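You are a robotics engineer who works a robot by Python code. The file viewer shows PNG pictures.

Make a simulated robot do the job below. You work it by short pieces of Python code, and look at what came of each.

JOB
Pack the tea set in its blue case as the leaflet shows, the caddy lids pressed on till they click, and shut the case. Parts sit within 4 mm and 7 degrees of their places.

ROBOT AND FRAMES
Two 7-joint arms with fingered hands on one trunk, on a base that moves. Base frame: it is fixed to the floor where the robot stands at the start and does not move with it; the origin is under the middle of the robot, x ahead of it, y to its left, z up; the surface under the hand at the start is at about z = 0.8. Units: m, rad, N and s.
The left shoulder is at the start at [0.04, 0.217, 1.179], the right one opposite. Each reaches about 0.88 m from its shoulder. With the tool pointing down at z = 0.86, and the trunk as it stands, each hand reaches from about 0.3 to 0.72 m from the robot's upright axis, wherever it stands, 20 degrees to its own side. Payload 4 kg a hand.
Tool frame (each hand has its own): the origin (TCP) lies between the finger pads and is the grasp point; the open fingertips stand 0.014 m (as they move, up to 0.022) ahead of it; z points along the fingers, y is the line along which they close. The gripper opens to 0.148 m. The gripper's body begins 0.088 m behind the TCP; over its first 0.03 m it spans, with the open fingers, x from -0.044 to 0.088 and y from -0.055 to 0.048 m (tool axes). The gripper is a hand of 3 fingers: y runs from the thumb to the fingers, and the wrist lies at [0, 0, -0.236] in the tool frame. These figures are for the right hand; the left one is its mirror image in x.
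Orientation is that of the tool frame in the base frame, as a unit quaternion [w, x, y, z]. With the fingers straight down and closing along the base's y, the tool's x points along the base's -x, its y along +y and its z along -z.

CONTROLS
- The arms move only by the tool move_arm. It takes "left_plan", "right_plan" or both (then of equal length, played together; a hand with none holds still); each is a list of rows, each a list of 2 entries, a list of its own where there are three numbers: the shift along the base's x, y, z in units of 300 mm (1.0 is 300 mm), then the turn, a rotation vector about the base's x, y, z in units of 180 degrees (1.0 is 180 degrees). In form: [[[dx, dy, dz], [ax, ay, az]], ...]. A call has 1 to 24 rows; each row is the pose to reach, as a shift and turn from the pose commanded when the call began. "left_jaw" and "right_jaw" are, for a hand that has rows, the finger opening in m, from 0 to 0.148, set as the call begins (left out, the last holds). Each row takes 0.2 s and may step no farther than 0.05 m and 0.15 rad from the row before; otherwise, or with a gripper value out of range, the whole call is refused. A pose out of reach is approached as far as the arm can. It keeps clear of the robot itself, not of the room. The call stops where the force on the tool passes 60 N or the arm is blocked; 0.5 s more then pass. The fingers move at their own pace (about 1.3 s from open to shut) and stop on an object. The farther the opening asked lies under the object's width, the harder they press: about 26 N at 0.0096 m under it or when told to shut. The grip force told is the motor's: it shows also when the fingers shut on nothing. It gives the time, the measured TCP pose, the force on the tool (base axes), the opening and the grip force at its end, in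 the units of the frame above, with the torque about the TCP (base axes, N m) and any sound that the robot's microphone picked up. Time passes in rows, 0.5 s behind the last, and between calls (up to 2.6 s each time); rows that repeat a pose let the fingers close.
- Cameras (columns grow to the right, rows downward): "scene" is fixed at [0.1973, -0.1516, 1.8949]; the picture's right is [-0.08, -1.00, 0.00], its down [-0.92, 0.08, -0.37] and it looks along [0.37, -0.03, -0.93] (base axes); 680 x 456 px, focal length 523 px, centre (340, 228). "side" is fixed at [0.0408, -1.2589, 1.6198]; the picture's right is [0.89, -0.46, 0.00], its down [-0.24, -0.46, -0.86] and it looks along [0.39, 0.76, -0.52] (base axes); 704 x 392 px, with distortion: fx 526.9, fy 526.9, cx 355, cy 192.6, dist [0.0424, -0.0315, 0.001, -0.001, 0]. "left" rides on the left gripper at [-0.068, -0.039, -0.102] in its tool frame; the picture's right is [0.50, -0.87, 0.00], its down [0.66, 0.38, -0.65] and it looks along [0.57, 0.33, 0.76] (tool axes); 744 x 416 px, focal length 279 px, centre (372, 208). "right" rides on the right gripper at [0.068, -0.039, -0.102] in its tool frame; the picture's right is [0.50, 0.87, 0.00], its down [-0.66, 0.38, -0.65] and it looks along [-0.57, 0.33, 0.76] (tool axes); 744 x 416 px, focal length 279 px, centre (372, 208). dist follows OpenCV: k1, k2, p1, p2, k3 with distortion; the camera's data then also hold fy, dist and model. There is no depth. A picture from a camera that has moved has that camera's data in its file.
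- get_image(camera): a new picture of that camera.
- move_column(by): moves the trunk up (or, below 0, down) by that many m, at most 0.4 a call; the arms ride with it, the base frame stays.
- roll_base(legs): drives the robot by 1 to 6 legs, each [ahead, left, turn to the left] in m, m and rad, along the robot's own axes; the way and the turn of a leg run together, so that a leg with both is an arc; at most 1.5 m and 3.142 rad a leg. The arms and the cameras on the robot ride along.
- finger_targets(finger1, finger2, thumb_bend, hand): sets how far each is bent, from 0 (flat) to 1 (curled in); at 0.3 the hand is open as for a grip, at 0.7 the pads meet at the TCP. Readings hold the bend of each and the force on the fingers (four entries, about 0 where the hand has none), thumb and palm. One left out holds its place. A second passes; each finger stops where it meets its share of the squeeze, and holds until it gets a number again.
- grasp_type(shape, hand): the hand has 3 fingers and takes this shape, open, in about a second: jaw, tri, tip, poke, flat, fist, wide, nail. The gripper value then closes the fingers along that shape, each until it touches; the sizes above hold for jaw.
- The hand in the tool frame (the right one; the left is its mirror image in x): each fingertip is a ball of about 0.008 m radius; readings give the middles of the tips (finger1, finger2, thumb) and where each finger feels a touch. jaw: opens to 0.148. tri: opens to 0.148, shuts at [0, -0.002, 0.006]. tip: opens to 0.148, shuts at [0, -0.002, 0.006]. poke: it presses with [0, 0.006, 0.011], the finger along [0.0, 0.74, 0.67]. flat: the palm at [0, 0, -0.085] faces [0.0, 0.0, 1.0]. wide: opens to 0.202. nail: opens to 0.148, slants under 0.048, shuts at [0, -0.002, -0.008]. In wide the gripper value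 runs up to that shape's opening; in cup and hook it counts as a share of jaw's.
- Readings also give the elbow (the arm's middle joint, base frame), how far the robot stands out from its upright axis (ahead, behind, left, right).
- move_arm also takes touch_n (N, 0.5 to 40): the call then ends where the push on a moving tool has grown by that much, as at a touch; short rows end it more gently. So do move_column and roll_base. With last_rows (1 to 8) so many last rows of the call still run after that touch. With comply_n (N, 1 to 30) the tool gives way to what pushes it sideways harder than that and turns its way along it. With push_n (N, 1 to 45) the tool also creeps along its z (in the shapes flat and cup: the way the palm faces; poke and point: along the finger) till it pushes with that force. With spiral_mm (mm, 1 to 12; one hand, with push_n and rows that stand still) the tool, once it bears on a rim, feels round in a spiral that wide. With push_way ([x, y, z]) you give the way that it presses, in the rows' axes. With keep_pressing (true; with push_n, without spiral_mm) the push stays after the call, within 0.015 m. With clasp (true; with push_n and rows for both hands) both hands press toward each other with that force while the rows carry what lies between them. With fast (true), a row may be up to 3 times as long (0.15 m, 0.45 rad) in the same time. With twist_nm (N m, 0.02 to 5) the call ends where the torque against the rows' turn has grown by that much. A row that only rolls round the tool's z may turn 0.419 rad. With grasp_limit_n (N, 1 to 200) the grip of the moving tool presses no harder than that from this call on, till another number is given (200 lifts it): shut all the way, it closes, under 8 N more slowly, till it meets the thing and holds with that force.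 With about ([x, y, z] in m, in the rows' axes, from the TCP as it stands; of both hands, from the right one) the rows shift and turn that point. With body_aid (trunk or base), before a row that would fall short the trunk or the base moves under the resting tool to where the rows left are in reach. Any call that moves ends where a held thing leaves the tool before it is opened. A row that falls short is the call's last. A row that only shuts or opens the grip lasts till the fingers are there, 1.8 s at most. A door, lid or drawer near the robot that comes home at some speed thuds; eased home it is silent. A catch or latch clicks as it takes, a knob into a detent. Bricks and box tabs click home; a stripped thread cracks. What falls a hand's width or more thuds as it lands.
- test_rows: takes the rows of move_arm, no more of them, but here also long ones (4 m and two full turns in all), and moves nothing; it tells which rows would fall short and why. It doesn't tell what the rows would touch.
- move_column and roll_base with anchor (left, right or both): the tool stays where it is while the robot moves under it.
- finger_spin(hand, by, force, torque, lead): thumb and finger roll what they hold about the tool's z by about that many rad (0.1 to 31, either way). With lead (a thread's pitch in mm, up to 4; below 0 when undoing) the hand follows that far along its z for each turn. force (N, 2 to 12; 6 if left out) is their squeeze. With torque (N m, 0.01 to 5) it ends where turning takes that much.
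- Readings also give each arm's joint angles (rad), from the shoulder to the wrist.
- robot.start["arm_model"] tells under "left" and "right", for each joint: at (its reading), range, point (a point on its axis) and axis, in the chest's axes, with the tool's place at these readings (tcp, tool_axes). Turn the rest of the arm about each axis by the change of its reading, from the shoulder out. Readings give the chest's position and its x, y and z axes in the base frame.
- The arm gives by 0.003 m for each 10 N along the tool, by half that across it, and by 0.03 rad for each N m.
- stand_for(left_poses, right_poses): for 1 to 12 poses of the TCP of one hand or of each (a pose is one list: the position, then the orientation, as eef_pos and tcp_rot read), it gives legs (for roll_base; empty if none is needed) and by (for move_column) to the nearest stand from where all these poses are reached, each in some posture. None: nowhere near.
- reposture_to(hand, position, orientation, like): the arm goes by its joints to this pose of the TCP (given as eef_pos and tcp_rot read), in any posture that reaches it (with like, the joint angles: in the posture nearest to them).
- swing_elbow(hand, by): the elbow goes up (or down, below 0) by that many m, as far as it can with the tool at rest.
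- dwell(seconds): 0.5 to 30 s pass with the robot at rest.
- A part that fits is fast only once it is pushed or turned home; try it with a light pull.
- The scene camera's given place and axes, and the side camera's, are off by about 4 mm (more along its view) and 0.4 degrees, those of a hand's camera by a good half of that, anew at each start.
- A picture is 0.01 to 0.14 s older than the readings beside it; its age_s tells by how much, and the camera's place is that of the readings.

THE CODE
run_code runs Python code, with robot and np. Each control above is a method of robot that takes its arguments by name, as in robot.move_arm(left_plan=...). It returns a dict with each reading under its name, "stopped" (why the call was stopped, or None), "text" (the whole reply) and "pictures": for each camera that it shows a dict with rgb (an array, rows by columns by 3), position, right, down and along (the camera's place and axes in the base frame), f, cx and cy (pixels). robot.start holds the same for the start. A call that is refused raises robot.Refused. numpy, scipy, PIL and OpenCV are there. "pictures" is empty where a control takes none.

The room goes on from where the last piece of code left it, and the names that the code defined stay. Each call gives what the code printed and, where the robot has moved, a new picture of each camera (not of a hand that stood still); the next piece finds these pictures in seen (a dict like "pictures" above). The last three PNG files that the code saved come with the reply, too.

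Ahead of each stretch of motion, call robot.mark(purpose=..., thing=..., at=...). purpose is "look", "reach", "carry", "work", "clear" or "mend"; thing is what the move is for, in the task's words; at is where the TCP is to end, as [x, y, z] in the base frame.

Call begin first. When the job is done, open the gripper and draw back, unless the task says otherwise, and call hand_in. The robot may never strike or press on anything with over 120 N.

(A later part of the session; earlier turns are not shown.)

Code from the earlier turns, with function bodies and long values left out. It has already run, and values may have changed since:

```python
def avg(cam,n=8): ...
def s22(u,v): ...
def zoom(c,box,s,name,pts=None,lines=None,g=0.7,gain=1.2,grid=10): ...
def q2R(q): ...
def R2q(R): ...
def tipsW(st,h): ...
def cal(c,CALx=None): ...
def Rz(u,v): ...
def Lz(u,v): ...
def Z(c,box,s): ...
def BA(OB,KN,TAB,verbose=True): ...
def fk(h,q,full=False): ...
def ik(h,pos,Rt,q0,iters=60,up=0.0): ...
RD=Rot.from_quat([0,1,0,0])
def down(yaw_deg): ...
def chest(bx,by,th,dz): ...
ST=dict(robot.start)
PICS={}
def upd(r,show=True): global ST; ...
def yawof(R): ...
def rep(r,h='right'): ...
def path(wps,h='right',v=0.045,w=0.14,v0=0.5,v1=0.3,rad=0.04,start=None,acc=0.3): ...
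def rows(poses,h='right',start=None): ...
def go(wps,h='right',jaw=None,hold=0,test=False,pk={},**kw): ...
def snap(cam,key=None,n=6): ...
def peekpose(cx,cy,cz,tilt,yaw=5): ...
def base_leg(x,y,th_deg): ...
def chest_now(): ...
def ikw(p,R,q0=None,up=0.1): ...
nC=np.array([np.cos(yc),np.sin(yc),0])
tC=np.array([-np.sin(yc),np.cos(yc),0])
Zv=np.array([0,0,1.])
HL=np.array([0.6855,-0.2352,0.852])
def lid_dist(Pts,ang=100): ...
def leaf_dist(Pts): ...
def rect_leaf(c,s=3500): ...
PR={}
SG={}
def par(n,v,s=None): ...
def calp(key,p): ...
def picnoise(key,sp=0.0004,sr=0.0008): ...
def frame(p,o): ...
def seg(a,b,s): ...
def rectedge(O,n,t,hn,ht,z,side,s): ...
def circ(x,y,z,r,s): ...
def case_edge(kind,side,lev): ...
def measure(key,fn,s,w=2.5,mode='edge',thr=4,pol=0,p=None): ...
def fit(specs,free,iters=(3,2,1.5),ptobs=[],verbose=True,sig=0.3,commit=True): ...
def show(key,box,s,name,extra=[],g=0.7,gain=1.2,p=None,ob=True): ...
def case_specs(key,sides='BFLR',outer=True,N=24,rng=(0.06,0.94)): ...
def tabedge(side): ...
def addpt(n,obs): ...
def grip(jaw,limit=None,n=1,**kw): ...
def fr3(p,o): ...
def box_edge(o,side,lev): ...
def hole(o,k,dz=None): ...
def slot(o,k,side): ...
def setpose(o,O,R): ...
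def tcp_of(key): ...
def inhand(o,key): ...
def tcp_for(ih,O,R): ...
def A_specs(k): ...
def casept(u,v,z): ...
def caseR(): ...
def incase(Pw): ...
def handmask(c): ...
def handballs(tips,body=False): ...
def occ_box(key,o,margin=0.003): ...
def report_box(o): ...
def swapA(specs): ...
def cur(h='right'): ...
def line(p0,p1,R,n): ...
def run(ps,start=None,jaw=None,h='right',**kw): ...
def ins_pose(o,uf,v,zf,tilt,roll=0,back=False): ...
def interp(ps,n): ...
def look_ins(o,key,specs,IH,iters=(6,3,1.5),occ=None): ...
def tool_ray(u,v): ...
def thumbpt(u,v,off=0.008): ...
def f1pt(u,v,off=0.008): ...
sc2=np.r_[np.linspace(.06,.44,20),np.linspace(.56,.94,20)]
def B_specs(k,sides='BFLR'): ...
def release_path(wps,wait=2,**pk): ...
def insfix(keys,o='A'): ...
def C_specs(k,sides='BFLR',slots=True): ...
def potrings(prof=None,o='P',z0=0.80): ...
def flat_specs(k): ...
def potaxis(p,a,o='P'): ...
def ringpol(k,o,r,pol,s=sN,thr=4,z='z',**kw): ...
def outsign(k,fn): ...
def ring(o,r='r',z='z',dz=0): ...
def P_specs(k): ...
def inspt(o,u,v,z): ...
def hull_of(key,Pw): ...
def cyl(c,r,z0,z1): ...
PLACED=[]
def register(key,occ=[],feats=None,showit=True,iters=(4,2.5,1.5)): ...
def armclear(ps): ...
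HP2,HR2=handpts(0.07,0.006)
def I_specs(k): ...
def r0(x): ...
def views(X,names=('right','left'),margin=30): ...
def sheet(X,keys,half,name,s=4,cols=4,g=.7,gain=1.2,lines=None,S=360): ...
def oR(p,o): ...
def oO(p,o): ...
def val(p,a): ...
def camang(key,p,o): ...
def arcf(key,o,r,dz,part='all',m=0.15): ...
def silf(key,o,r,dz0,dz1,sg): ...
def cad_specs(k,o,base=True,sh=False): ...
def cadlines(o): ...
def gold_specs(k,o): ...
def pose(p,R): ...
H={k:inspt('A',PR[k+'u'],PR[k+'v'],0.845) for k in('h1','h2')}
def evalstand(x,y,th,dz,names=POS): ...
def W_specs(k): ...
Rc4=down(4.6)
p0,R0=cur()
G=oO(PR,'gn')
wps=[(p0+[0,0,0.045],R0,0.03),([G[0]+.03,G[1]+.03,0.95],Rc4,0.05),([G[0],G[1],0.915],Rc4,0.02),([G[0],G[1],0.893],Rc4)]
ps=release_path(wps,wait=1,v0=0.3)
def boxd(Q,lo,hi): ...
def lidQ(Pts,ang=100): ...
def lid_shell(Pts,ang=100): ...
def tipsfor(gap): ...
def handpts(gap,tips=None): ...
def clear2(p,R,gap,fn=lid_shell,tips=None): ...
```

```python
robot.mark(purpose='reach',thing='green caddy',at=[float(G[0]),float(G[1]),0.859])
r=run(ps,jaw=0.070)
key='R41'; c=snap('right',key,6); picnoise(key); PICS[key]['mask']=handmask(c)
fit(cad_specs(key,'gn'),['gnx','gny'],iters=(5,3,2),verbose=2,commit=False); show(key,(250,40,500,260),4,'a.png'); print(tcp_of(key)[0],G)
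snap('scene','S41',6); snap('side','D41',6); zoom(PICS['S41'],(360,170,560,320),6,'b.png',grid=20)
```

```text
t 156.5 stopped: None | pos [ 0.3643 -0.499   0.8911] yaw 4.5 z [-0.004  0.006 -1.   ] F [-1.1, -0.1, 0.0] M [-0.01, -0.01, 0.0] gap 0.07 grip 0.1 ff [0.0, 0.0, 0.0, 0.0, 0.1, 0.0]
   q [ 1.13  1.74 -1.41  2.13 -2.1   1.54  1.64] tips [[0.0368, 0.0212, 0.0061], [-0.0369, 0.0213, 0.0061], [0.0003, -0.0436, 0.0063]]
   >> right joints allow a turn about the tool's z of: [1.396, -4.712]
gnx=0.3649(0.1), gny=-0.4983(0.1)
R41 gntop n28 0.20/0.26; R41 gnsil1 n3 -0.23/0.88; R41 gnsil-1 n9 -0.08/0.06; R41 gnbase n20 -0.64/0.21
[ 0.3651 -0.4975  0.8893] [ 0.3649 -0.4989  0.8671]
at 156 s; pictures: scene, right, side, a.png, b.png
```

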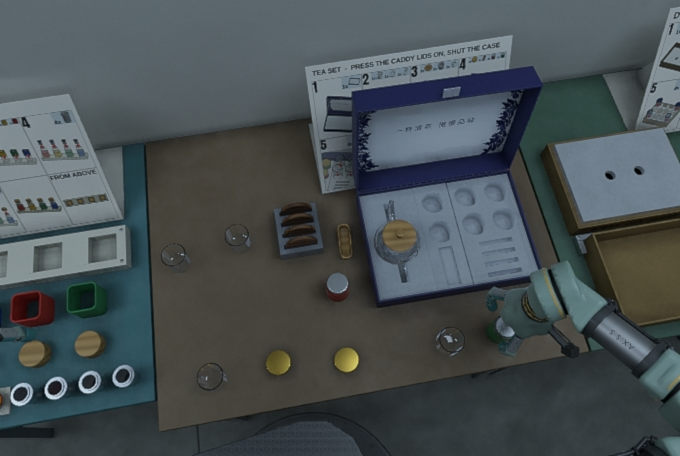

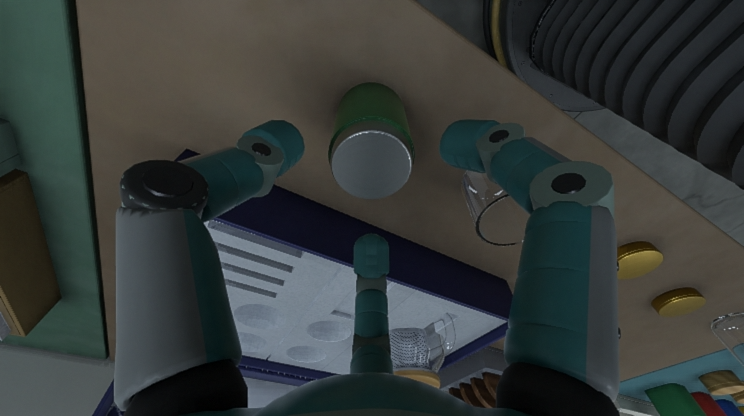

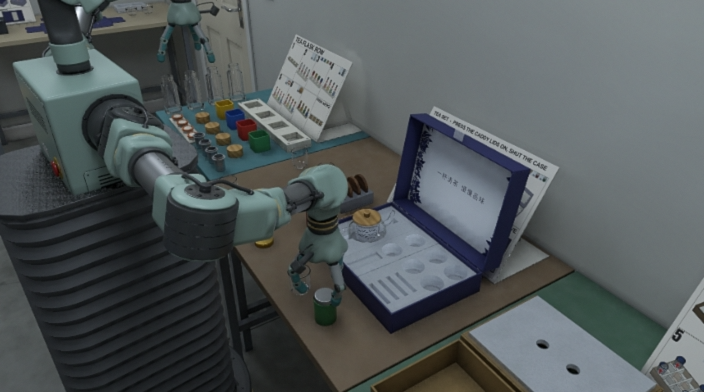

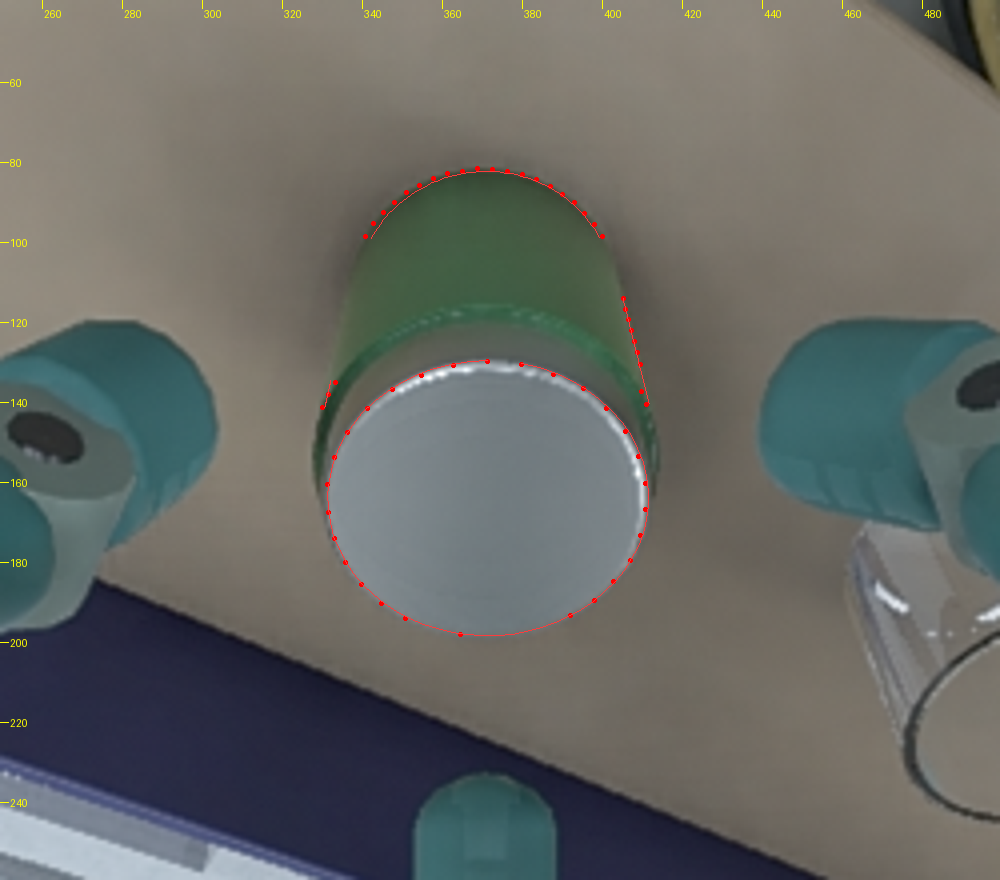

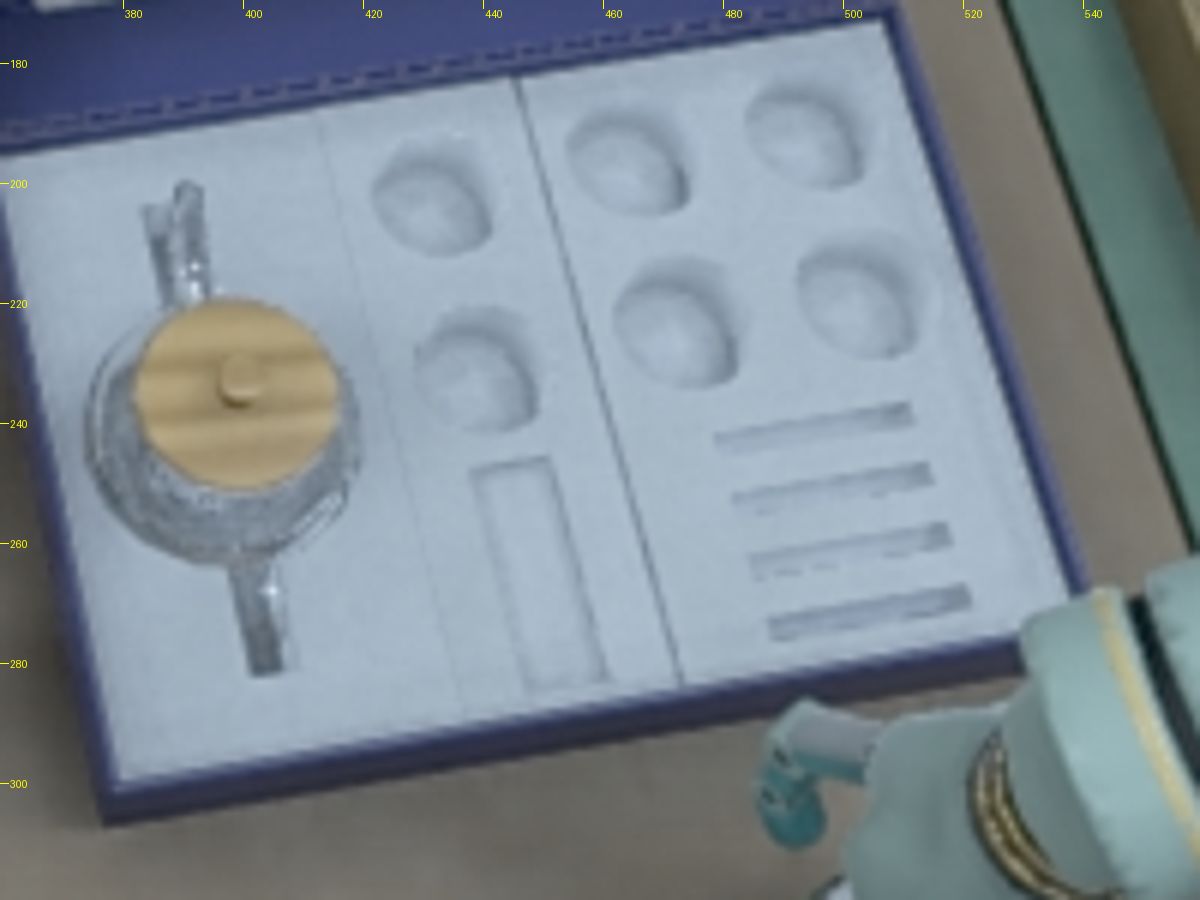

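```python
p0,R0=cur()
ps=path([(p0+[0.0002,-0.0004,-0.032],R0)],v=0.015,v0=1,v1=0.5)
r=run(ps)
r=grip(0.0,limit=11,n=3)
key='R42'; c=snap('right',key,4); picnoise(key)
ff=ST['right_finger forces']; ok=min(ff[0],ff[1],ff[4])>2.5 and 0.04<ST['right_finger_gap']<0.052
print(ok)
if ok:
    p0,R0=cur(); h=H['h1']
    robot.mark(purpose='carry',thing='green caddy',at=[float(h[0]),float(h[1]),0.873])
    wps=[(p0+[0.005,0,0.095],Rc4,0.06),([h[0]-.005,h[1],0.955],Rc4,0.035),([h[0],h[1],0.914],Rc4)]
    r=go(wps,pk=dict(v=0.042,v0=0.2))
    key='R43'; c=snap('right',key,6); picnoise(key); zoom(c,(0,0,744,416),2,'b.png',grid=20); snap('side','D43',6); snap('scene','S43',6)
```

```text
t 157.9 stopped: None | pos [ 0.3643 -0.4978  0.8601] yaw 4.5 z [-0.004  0.006 -1.   ] F [-0.2, 0.1, 0.5] M [-0.02, -0.03, 0.04] gap 0.07 grip 0.1 ff [0.0, 0.0, 0.0, 0.0, 0.0, 0.0]
   q [ 1.09  1.72 -1.48  2.1  -2.12  1.43  1.7 ] tips [[0.0368, 0.0212, 0.0061], [-0.0369, 0.0213, 0.0061], [0.0003, -0.0436, 0.0063]]
   >> right joints allow a turn about the tool's z of: [1.222, -4.712]
t 159.9 stopped: None | pos [ 0.3644 -0.4996  0.8608] yaw 4.6 z [-0.004  0.006 -1.   ] F [-0.7, 0.0, 0.1] M [-0.02, -0.04, -0.01] gap 0.0432 grip 11.2 ff [9.1, 9.3, 0.1, 0.0, 9.4, 0.1]
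   q [ 1.09  1.71 -1.48  2.1  -2.12  1.43  1.7 ] tips [[0.0261, 0.0144, 0.0047], [-0.0257, 0.0143, 0.0052], [-0.0002, -0.027, 0.0064]]
   >> left_mean force: [0.0, 0.02, 0.07] | right_mean force: [0.03, -0.08, 0.07] | right_touch: [[0.0208, 0.0131, 0.0049], [-0.0216, 0.0115, 0.0056], [-0.0008, -0.0224, 0.0066]] | right joints allow a turn about the tool's z of: [1.222, -4.712]
True
t 162.9 stopped: None | pos [ 0.6513 -0.3993  0.9143] yaw 4.6 z [ 0.004 -0.004 -1.   ] F [0.1, 0.2, -1.3] M [-0.01, 0.01, 0.0] gap 0.0429 grip 11.4 ff [9.0, 10.2, 0.0, 0.0, 9.2, 0.1]
   q [ 1.36  0.89 -1.27  1.08 -2.41  1.98  1.21] tips [[0.0249, 0.0142, 0.005], [-0.0257, 0.0143, 0.0052], [-0.0002, -0.027, 0.0064]]
   >> right_touch: [[0.0203, 0.0125, 0.0051], [-0.0221, 0.0118, 0.0052], [-0.0012, -0.0225, 0.0058]] | right joints allow a turn about the tool's z of: [1.92, -4.363]
at 163 s; pictures: scene, right, side, b.png
```

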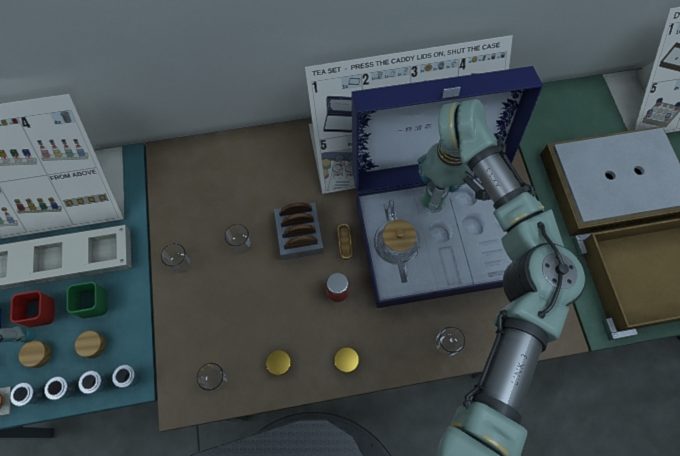

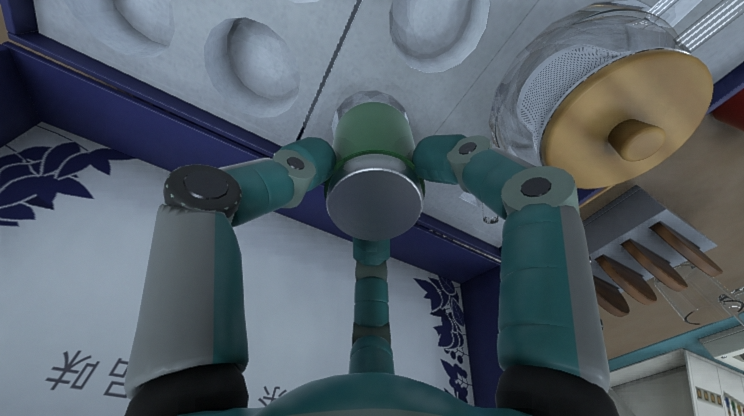

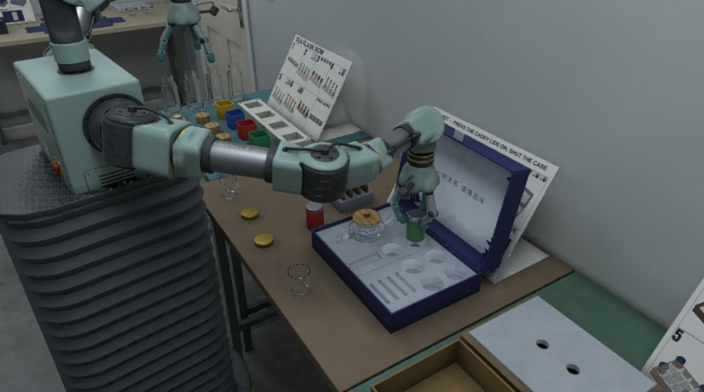

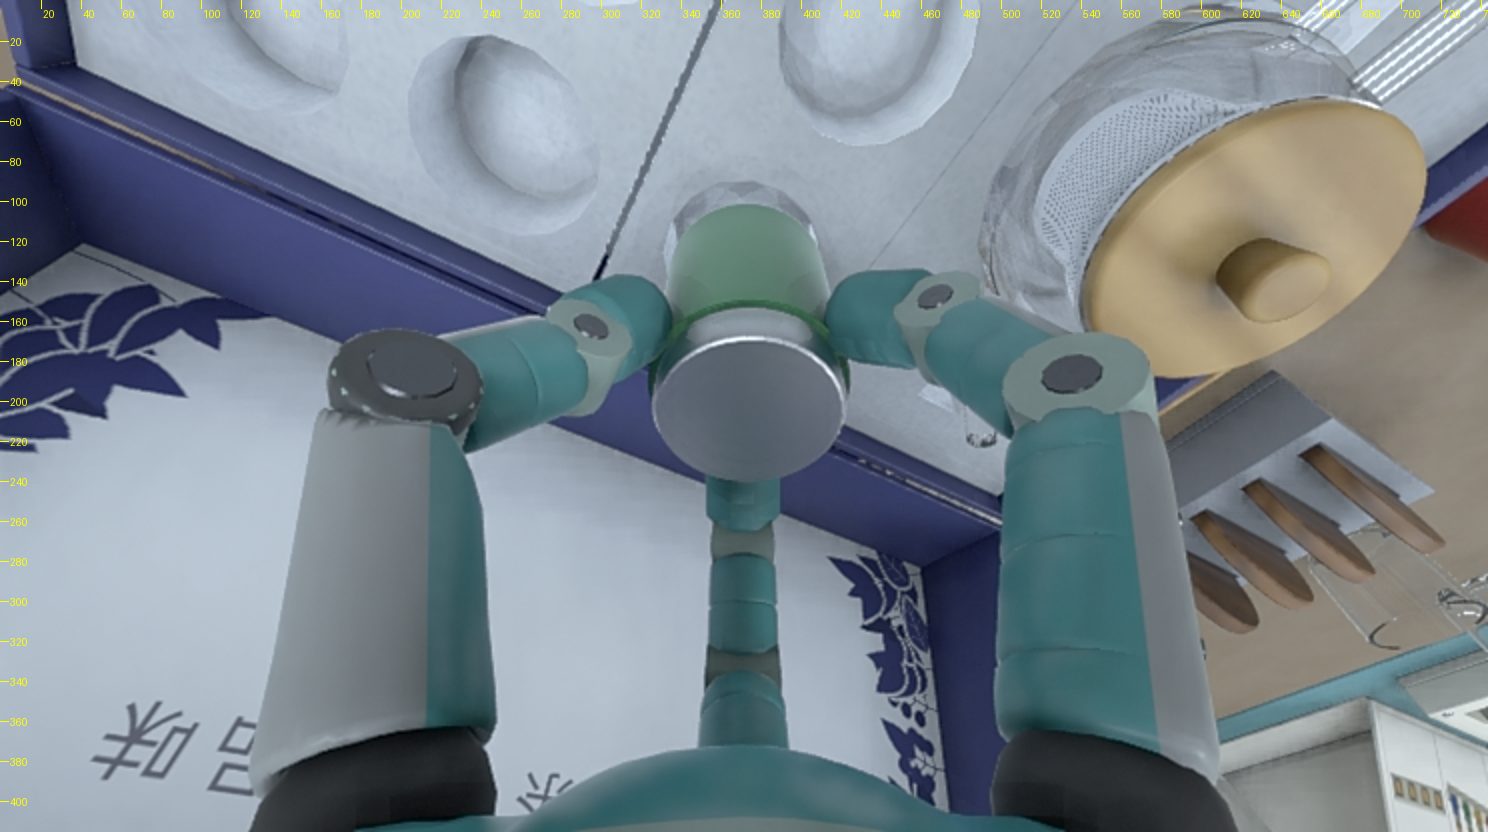

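```python
PICS['R42']['mask']=handmask(PICS['R42'])
for o in('gn','rd'): SG[o+'rx']=(0,.03); SG[o+'ry']=(0,.03)
SG['cdH']=(.067,.0005)
fit(cad_specs('R41','gn'),['gnx','gny','cdt','cdb','cdb2'],iters=(2,1.5,1),verbose=2)
G41=oO(PR,'gn')
fit(cad_specs('R42','gn'),['gnx','gny','gnz','gnrx','gnry'],iters=(4,2,1.5),verbose=2)
IH=inhand('gn','R42'); print(IH[0],np.degrees((IH[1]*RD.inv()).as_rotvec()))
def hover_measure(key,o,IH,specs,r,Hh,hole_o,hole_k,box=(290,60,460,250),others=[]):
    pt,Rt=tcp_of(key); setpose(o,pt+Rt.apply(IH[0]),Rt*IH[1]); PICS[key]['mask']=handmask(PICS[key])
    O=oO(PR,o); register(key,[cyl(O,r+.0008,O[2]-Hh,O[2])]+others,showit=True)
    fit(specs(key,o),[o+a for a in('x','y','z','rx','ry')],iters=(4,2,1.5),verbose=2); ob1=fit.ob
    O=oO(PR,o); R=oR(PR,o); foot=O+R.apply([0,0,-Hh]); h=inspt(hole_o,PR[hole_k+'u'],PR[hole_k+'v'],.845)
    kc=key+'c'; p=fit([(kc,hole_k,hole(hole_o,hole_k),sc2,dict(thr=2.5,sig=.6))],[hole_k+'u',hole_k+'v'],iters=(2.5,1.5),verbose=2,commit=False)
    h2=inspt(hole_o,p[hole_k+'u'],p[hole_k+'v'],.845)
    fit.ob=[(key,)+o_[1:] for o_ in fit.ob]+ob1; show(key,box,5,'b.png')
    print('top',O,'foot',foot,'hole',h,'hole seen',h2); return O,foot,h,h2
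PLACED[-1]=np.vstack([cyl([.566,-.31],.04,.85,.892),cyl([.566,-.31],.05,.845,.865),cyl([.566,-.31],.01,.89,.905)])
O,foot,h,h2=hover_measure('R43','gn',IH,cad_specs,.024,.067,'A','h1')
```

```text
gnx=0.3652(0.1), gny=-0.4984(0.1), cdt=0.0211(0.1), cdb=0.0238(0.1), cdb2=0.0236(0.2)
R41 gntop n28 0.01/0.10; R41 gnsil1 n3 -0.57/0.16; R41 gnsil-1 n9 -0.04/0.06; R41 gnbase n20 0.01/0.16
gnx=0.3642(0.2), gny=-0.4976(0.1), gnz=0.8695(0.2), gnrx=0.0009(3.4), gnry=0.0024(3.2)
R42 gntop n27 0.00/0.05; R42 gnbase n20 -0.02/0.07
[-0.0002  0.001  -0.0094] [ 0.1733 -0.2374  4.5552]
R43c_0=0.0004(0.2), R43c_1=-0.0009(0.2), R43c_2=0.0006(0.2), R43c_3=0.0007(0.9), R43c_4=0.0003(0.9), R43c_5=-0.0004(0.5)
R43c h1 n13 -0.55/0.25; R43c h2 n16 -0.16/0.25; R43c q1 n11 -0.71/0.54; R43c q2 n22 -0.24/0.43; R43c h3 n2 1.37/0.20; R43c BB n17 0.12/0.03; R43c CB n29 -0.07/0.12
gnx=0.6532(0.2), gny=-0.3976(0.2), gnz=0.9214(0.3), gnrx=-0.0102(4.4), gnry=0.0045(3.5)
R43 gntop n25 -0.04/0.19; R43 gnbase n19 -0.01/0.13
h1u=0.0776(0.3), h1v=-0.0003(0.2)
R43c h1 n19 -0.07/0.33
top [ 0.6532 -0.3976  0.9214] foot [ 0.6529 -0.3982  0.8544] hole [ 0.6528 -0.4006  0.845 ] hole seen [ 0.6524 -0.4008  0.845 ]
at 163 s; pictures: a.png, b.png
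```

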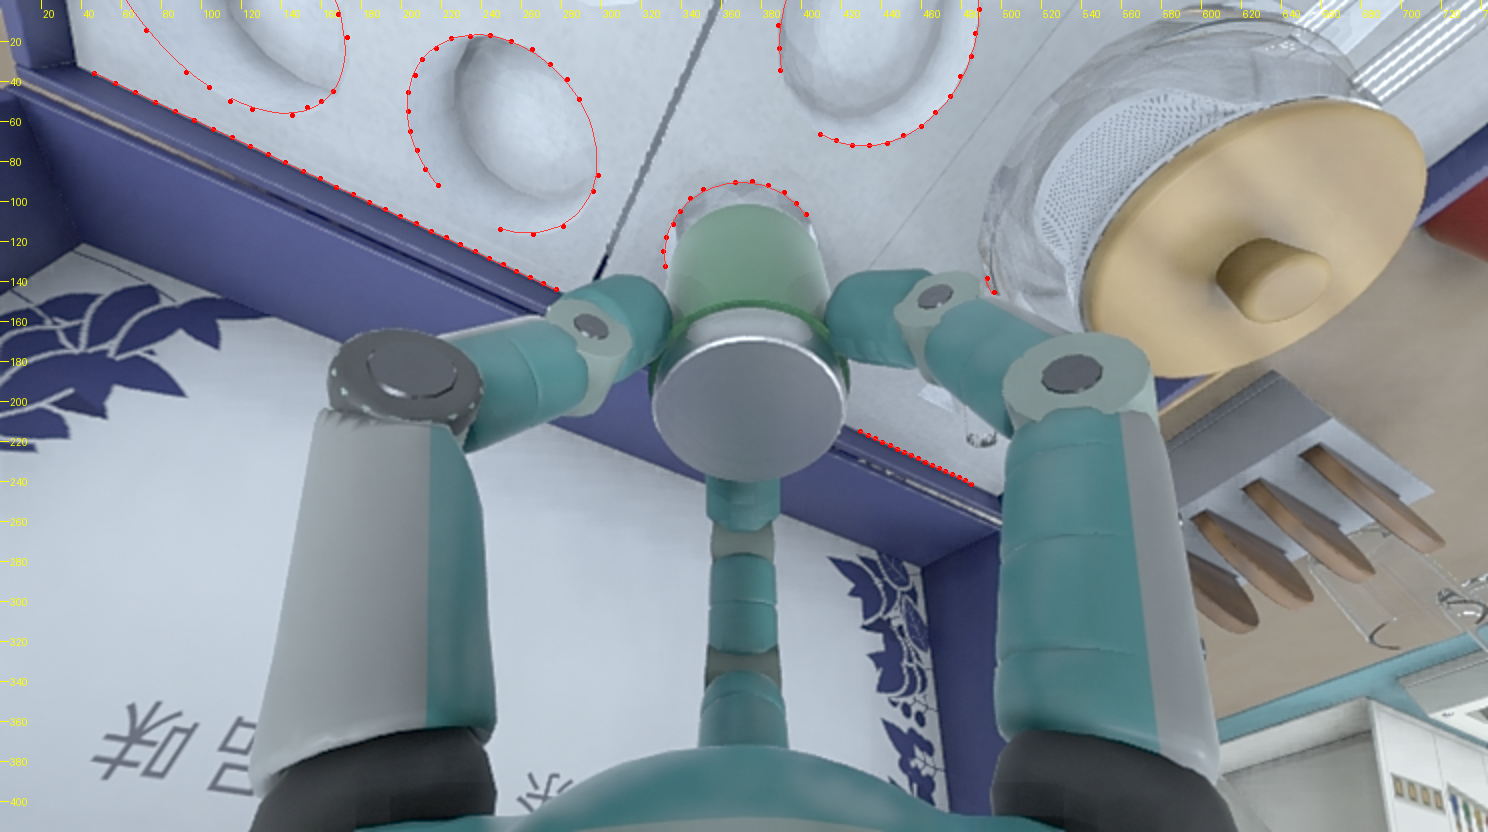

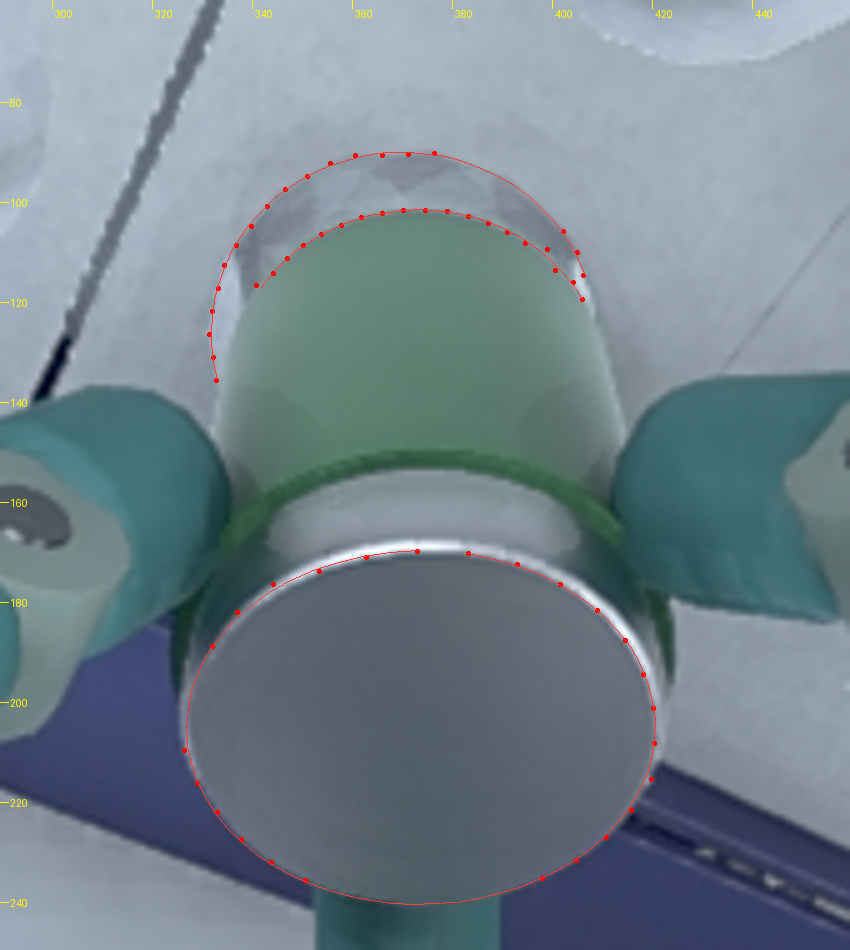

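```python
def lower(dx,dy,dz1,dz2,n=(2,7),touch=3,**kw):
    p0,R0=cur(); K=[(p0,R0),(p0+[dx,dy,-dz1],R0),(p0+[dx,dy,-dz2],R0)]
    r=run(interp(K,list(n)),touch_n=touch,**kw); print('moved',cur()[0]-p0); return r
r=lower(0.0001,-0.0023,0.005,0.045)
key='R44'; c=snap('right',key,4); picnoise(key); zoom(c,(270,60,480,260),4,'a.png',grid=20)
```

```text
t 165.7 stopped: stopped in row 9 (right hand): the force on the tool changed by as much as was asked; the commanded pose now lies on the row's line, as far along as the tool got | pos [ 0.6536 -0.4039  0.8721] yaw 4.6 z [ 0.004 -0.004 -1.   ] F [-1.3, 0.1, -0.1] M [-0.03, -0.02, 0.0] gap 0.043 grip 11.6 ff [9.9, 9.8, 0.0, 0.0, 9.6, 0.1]
   q [ 1.28  0.87 -1.24  1.03 -2.39  1.89  1.23] tips [[0.0249, 0.0142, 0.005], [-0.0256, 0.0144, 0.0049], [-0.0002, -0.027, 0.0064]]
   >> right_touch: [[0.0209, 0.0127, 0.0047], [-0.0216, 0.0119, 0.0052], [-0.0005, -0.0224, 0.0055]] | right joints allow a turn about the tool's z of: [1.92, -4.363] | stopped in row 9 (right hand): the force on the tool changed by as much as was asked; the commanded pose now lies on the row's line, as far along as the tool got
moved [ 0.0023 -0.0046 -0.0422]
at 166 s; pictures: scene, right, side, a.png
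```

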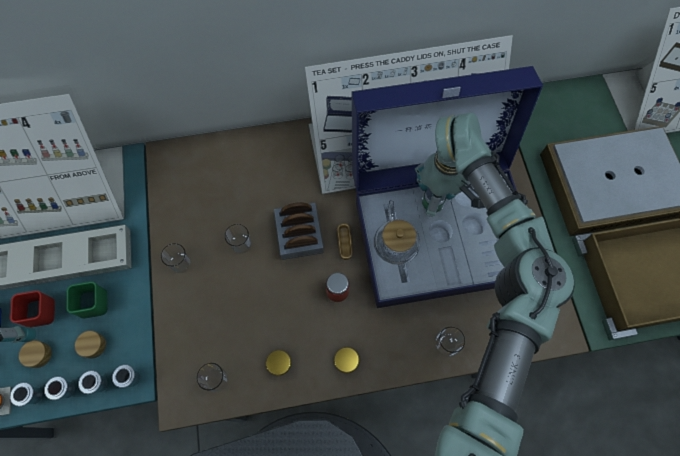

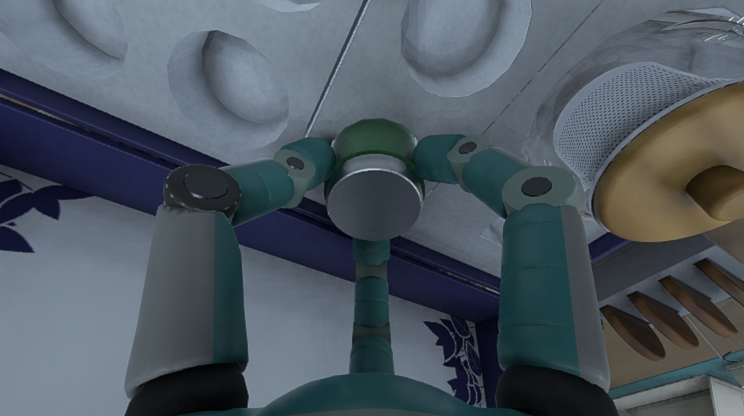

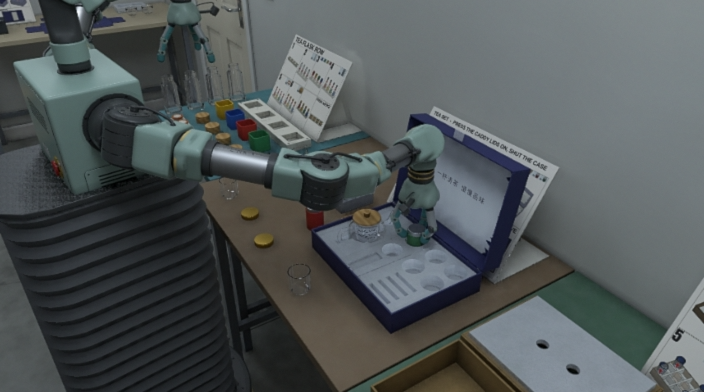

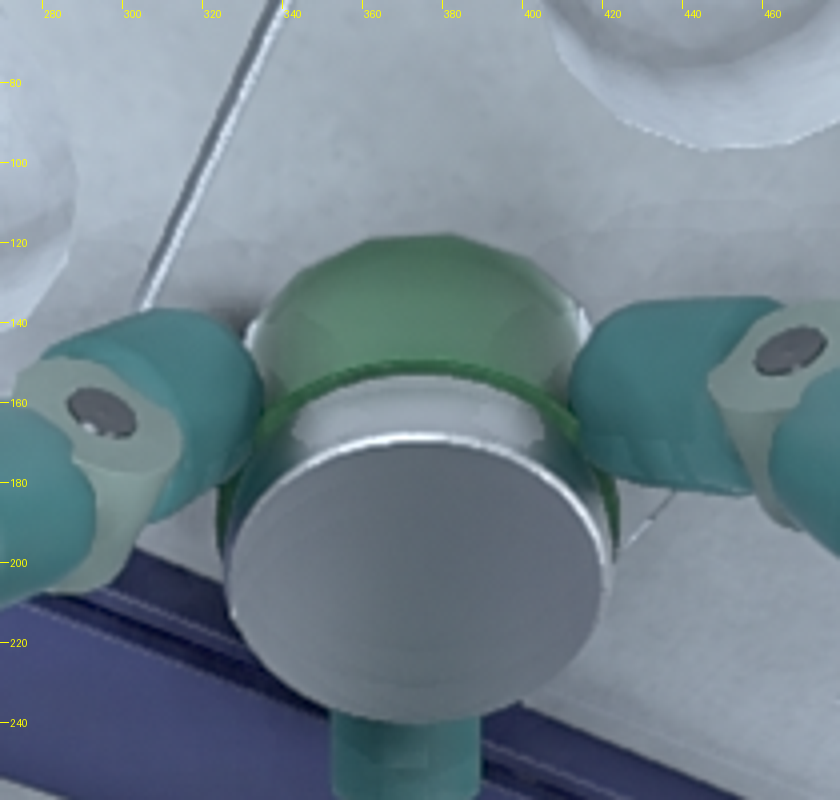

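```python
p0,R0=cur(); G=oO(PR,'rd')
PLACED.append(cyl(H['h1'],.025,.845,.885))
robot.mark(purpose='reach',thing='red caddy',at=[float(G[0]),float(G[1]),0.859])
wps=[(p0+[0,0,0.085],Rc4,0.04),([G[0]+.012,G[1]-.015,0.95],Rc4,0.04),([G[0],G[1],0.91],Rc4,0.015),([G[0],G[1],0.893],Rc4)]
ps=release_path(wps,wait=1,v0=0.3)
r=run(ps,jaw=0.064)
key='R45'; c=snap('right',key,6); picnoise(key); PICS[key]['mask']=handmask(c)
fit(cad_specs(key,'rd'),['rdx','rdy'],iters=(5,3,2),verbose=2); show(key,(250,40,500,260),4,'a.png'); print(tcp_of(key)[0],G)
snap('scene','S45',6); snap('side','D45',6); zoom(PICS['S45'],(360,170,560,320),6,'b.png',grid=20)
```

```text
t 170.2 stopped: None | pos [ 0.4832 -0.1745  0.8945] yaw 4.5 z [ 0.  0. -1.] F [0.2, -0.3, -1.0] M [0.0, 0.0, -0.01] gap 0.0643 grip 0.0 ff [0.0, 0.0, 0.0, 0.0, 0.0, 0.0]
   q [ 1.19  0.76 -1.23  1.97 -2.55  2.16  2.08] tips [[0.0351, 0.0199, 0.0065], [-0.0335, 0.0194, 0.0056], [0.0003, -0.0399, 0.0063]]
   >> right joints allow a turn about the tool's z of: [1.222, -5.411]
rdx=0.4820(0.1), rdy=-0.1740(0.1)
R45 rdtop n27 -0.30/0.53; R45 rdsil1 n5 0.46/0.18; R45 rdsil-1 n8 -0.26/0.07; R45 rdbase n20 0.05/0.19
[ 0.483  -0.1733  0.8933] [ 0.4822 -0.1749  0.8671]
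at 170 s; pictures: scene, right, side, a.png, b.png
```

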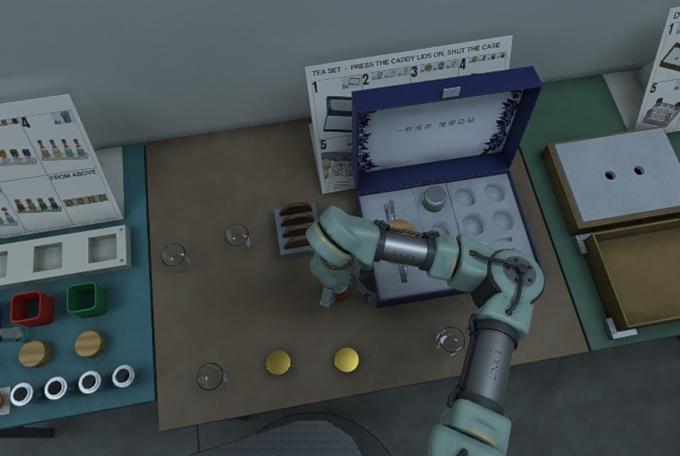

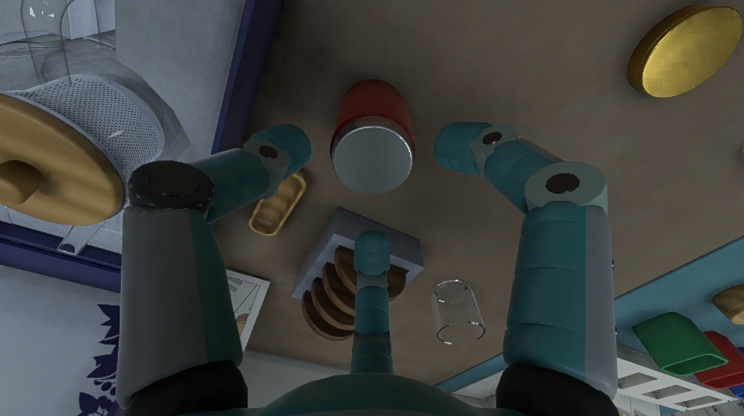

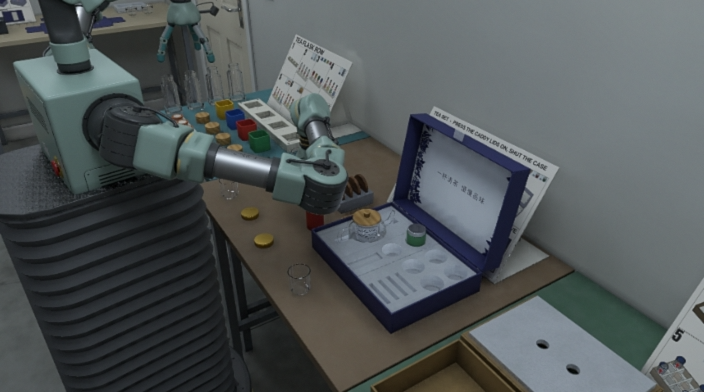

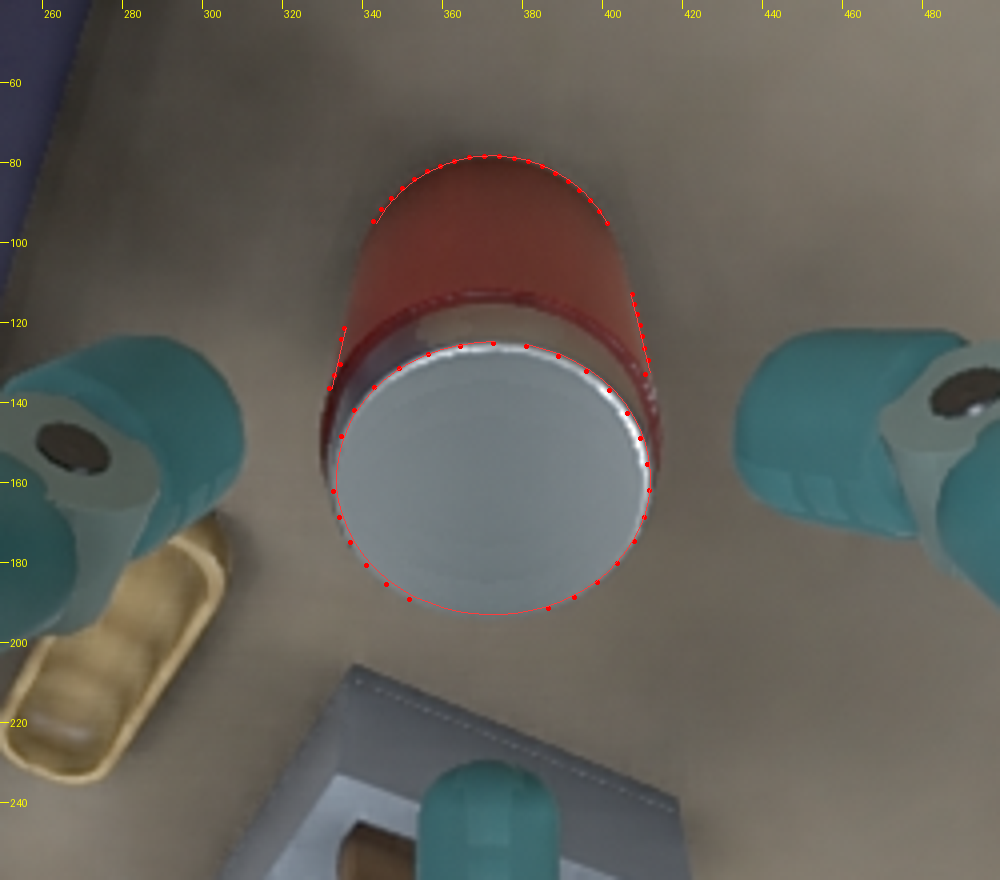

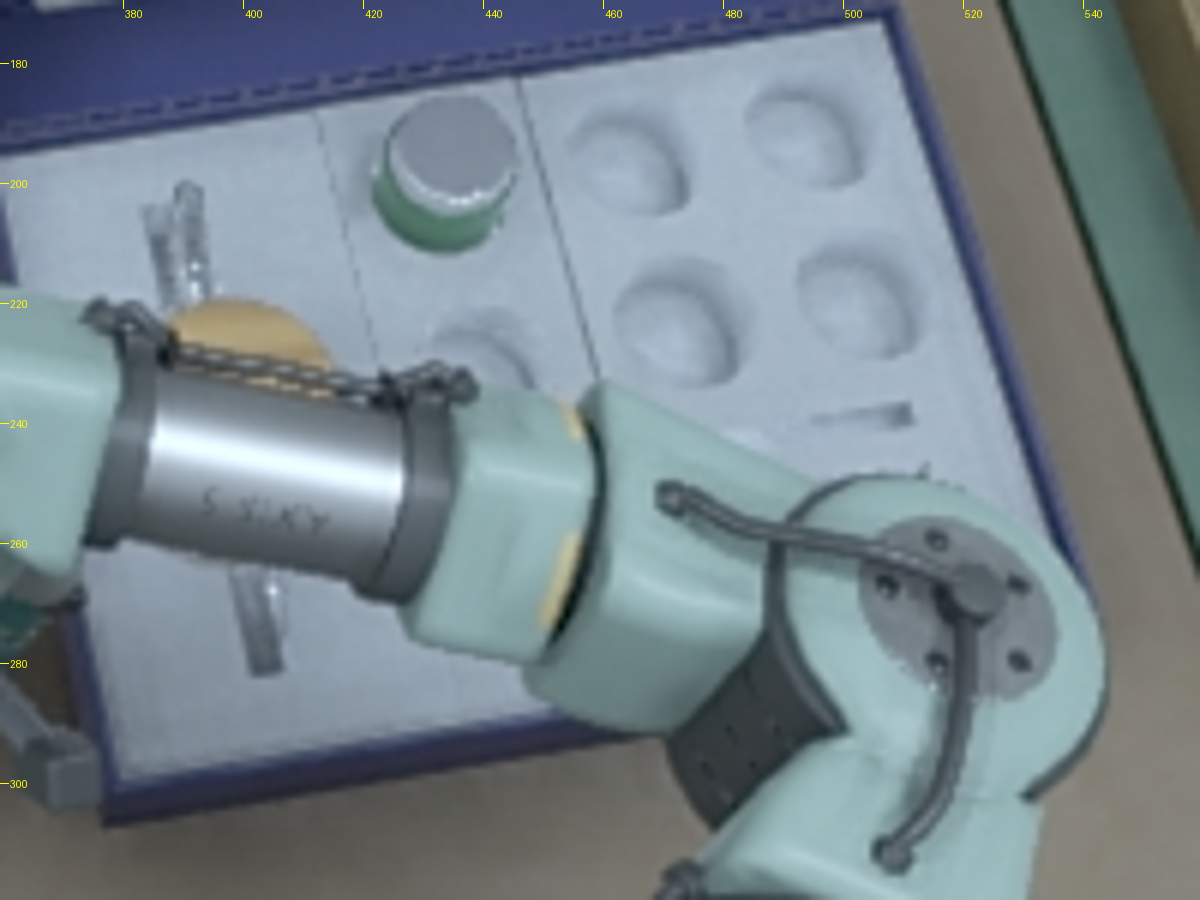

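```python
p0,R0=cur()
r=run(path([(p0+[-0.0009,-0.0005,-0.0345],R0)],v=0.015,v0=1,v1=0.5))
r=grip(0.0,limit=11,n=2)
key='R46'; c=snap('right',key,4); picnoise(key)
ff=ST['right_finger forces']; ok=min(ff[0],ff[1],ff[4])>2.5 and 0.04<ST['right_finger_gap']<0.052
print(ok)
if ok:
    p0,R0=cur(); h=H['h2']
    robot.mark(purpose='carry',thing='red caddy',at=[float(h[0]),float(h[1]),0.873])
    wps=[(p0+[0.003,-0.005,0.13],Rc4,0.06),([h[0]-.001,h[1]-.001,0.99],Rc4,0.035),([h[0],h[1]-0.001,0.914],Rc4)]
    r=go(wps,pk=dict(v=0.042,v0=0.2))
    key='R47'; c=snap('right',key,6); picnoise(key); snap('side','D47',6); snap('scene','S47',6)
    PICS['R46']['mask']=handmask(PICS['R46'])
    fit(cad_specs('R46','rd'),['rdx','rdy','rdz','rdrx','rdry'],iters=(4,2,1.5),verbose=2)
    IH=inhand('rd','R46'); print(IH[0],np.degrees((IH[1]*RD.inv()).as_rotvec()))
    O,foot,h,h2=hover_measure('R47','rd',IH,cad_specs,.024,.067,'A','h2')
```

```text
t 171.5 stopped: None | pos [ 0.4807 -0.1759  0.8583] yaw 4.5 z [-0.002 -0.002 -1.   ] F [0.6, 0.9, 0.6] M [-0.01, -0.01, 0.02] gap 0.0643 grip 0.0 ff [0.0, 0.0, 0.0, 0.1, 0.0, 0.1]
   q [ 1.12  0.76 -1.24  1.95 -2.59  2.09  2.1 ] tips [[0.0351, 0.0199, 0.0065], [-0.0335, 0.0194, 0.0056], [0.0003, -0.0399, 0.0063]]
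   >> right joints allow a turn about the tool's z of: [1.047, -5.585]
t 172.9 stopped: None | pos [ 0.4807 -0.1759  0.8584] yaw 4.5 z [ 0.  0. -1.] F [-1.0, 0.0, -0.2] M [-0.03, 0.0, -0.02] gap 0.0435 grip 10.9 ff [7.1, 8.0, 0.0, 0.0, 8.1, 0.1]
   q [ 1.12  0.76 -1.24  1.95 -2.59  2.09  2.1 ] tips [[0.0259, 0.0147, 0.0048], [-0.026, 0.0163, 0.0054], [0.0004, -0.0285, 0.006]]
   >> left_mean force: [0.09, 0.12, 0.2] | right_mean force: [-0.09, -0.12, 0.24] | right_touch: [[0.0203, 0.0136, 0.0046], [-0.0207, 0.0116, 0.0057], [-0.0005, -0.0228, 0.0055]] | right joints allow a turn about the tool's z of: [1.047, -5.585]
True
t 176.7 stopped: None | pos [ 0.5828 -0.405   0.9158] yaw 4.5 z [ 0.  0. -1.] F [0.7, 0.5, -0.5] M [0.0, 0.0, 0.02] gap 0.0437 grip 11.0 ff [8.6, 10.1, 0.0, 0.0, 9.9, 0.1]
   q [ 1.31  1.09 -1.27  1.47 -2.35  1.97  1.41] tips [[0.0252, 0.0152, 0.005], [-0.0262, 0.0147, 0.0065], [0.0004, -0.0283, 0.0055]]
   >> right_touch: [[0.0207, 0.0132, 0.0046], [-0.0217, 0.0134, 0.0069], [0.0003, -0.0221, 0.0052]] | right joints allow a turn about the tool's z of: [1.92, -4.538]
rdx=0.4816(0.1), rdy=-0.1740(0.1), rdz=0.8684(0.2), rdrx=-0.0000(3.5), rdry=-0.0000(2.9)
R46 rdtop n27 -0.01/0.08; R46 rdbase n19 -0.03/0.09
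[-0.0006  0.0002 -0.01  ] [-0.1115 -0.0954  4.5187]
R47c_0=0.0000(0.2), R47c_1=-0.0006(0.2), R47c_2=0.0009(0.1), R47c_3=0.0013(0.7), R47c_4=-0.0006(0.7), R47c_5=-0.0017(0.4)
R47c h2 n11 -0.99/0.28; R47c q1 n23 -0.71/0.28; R47c q2 n12 -0.35/0.22; R47c q3 n8 -0.68/0.25; R47c q4 n25 -0.67/0.36; R47c AB n6 0.00/0.04; R47c BB n18 0.11/0.02; R47c CB n15 -0.02/0.06; R47c BL n17 -0.01/0.05; R47c CR n10 0.04/0.03; R47c coL n6 1.02/0.07
rdx=0.5849(0.2), rdy=-0.4028(0.1), rdz=0.9237(0.3), rdrx=-0.0005(3.9), rdry=-0.0005(3.4)
R47 rdtop n26 -0.01/0.07; R47 rdbase n18 0.03/0.10
h2u=0.0077(0.2), h2v=-0.0009(0.2)
R47c h2 n19 0.03/0.17
top [ 0.5849 -0.4028  0.9237] foot [ 0.585  -0.4028  0.8567] hole [ 0.5831 -0.4062  0.845 ] hole seen [ 0.5828 -0.4071  0.845 ]
at 177 s; pictures: scene, right, side, a.png, b.png
```

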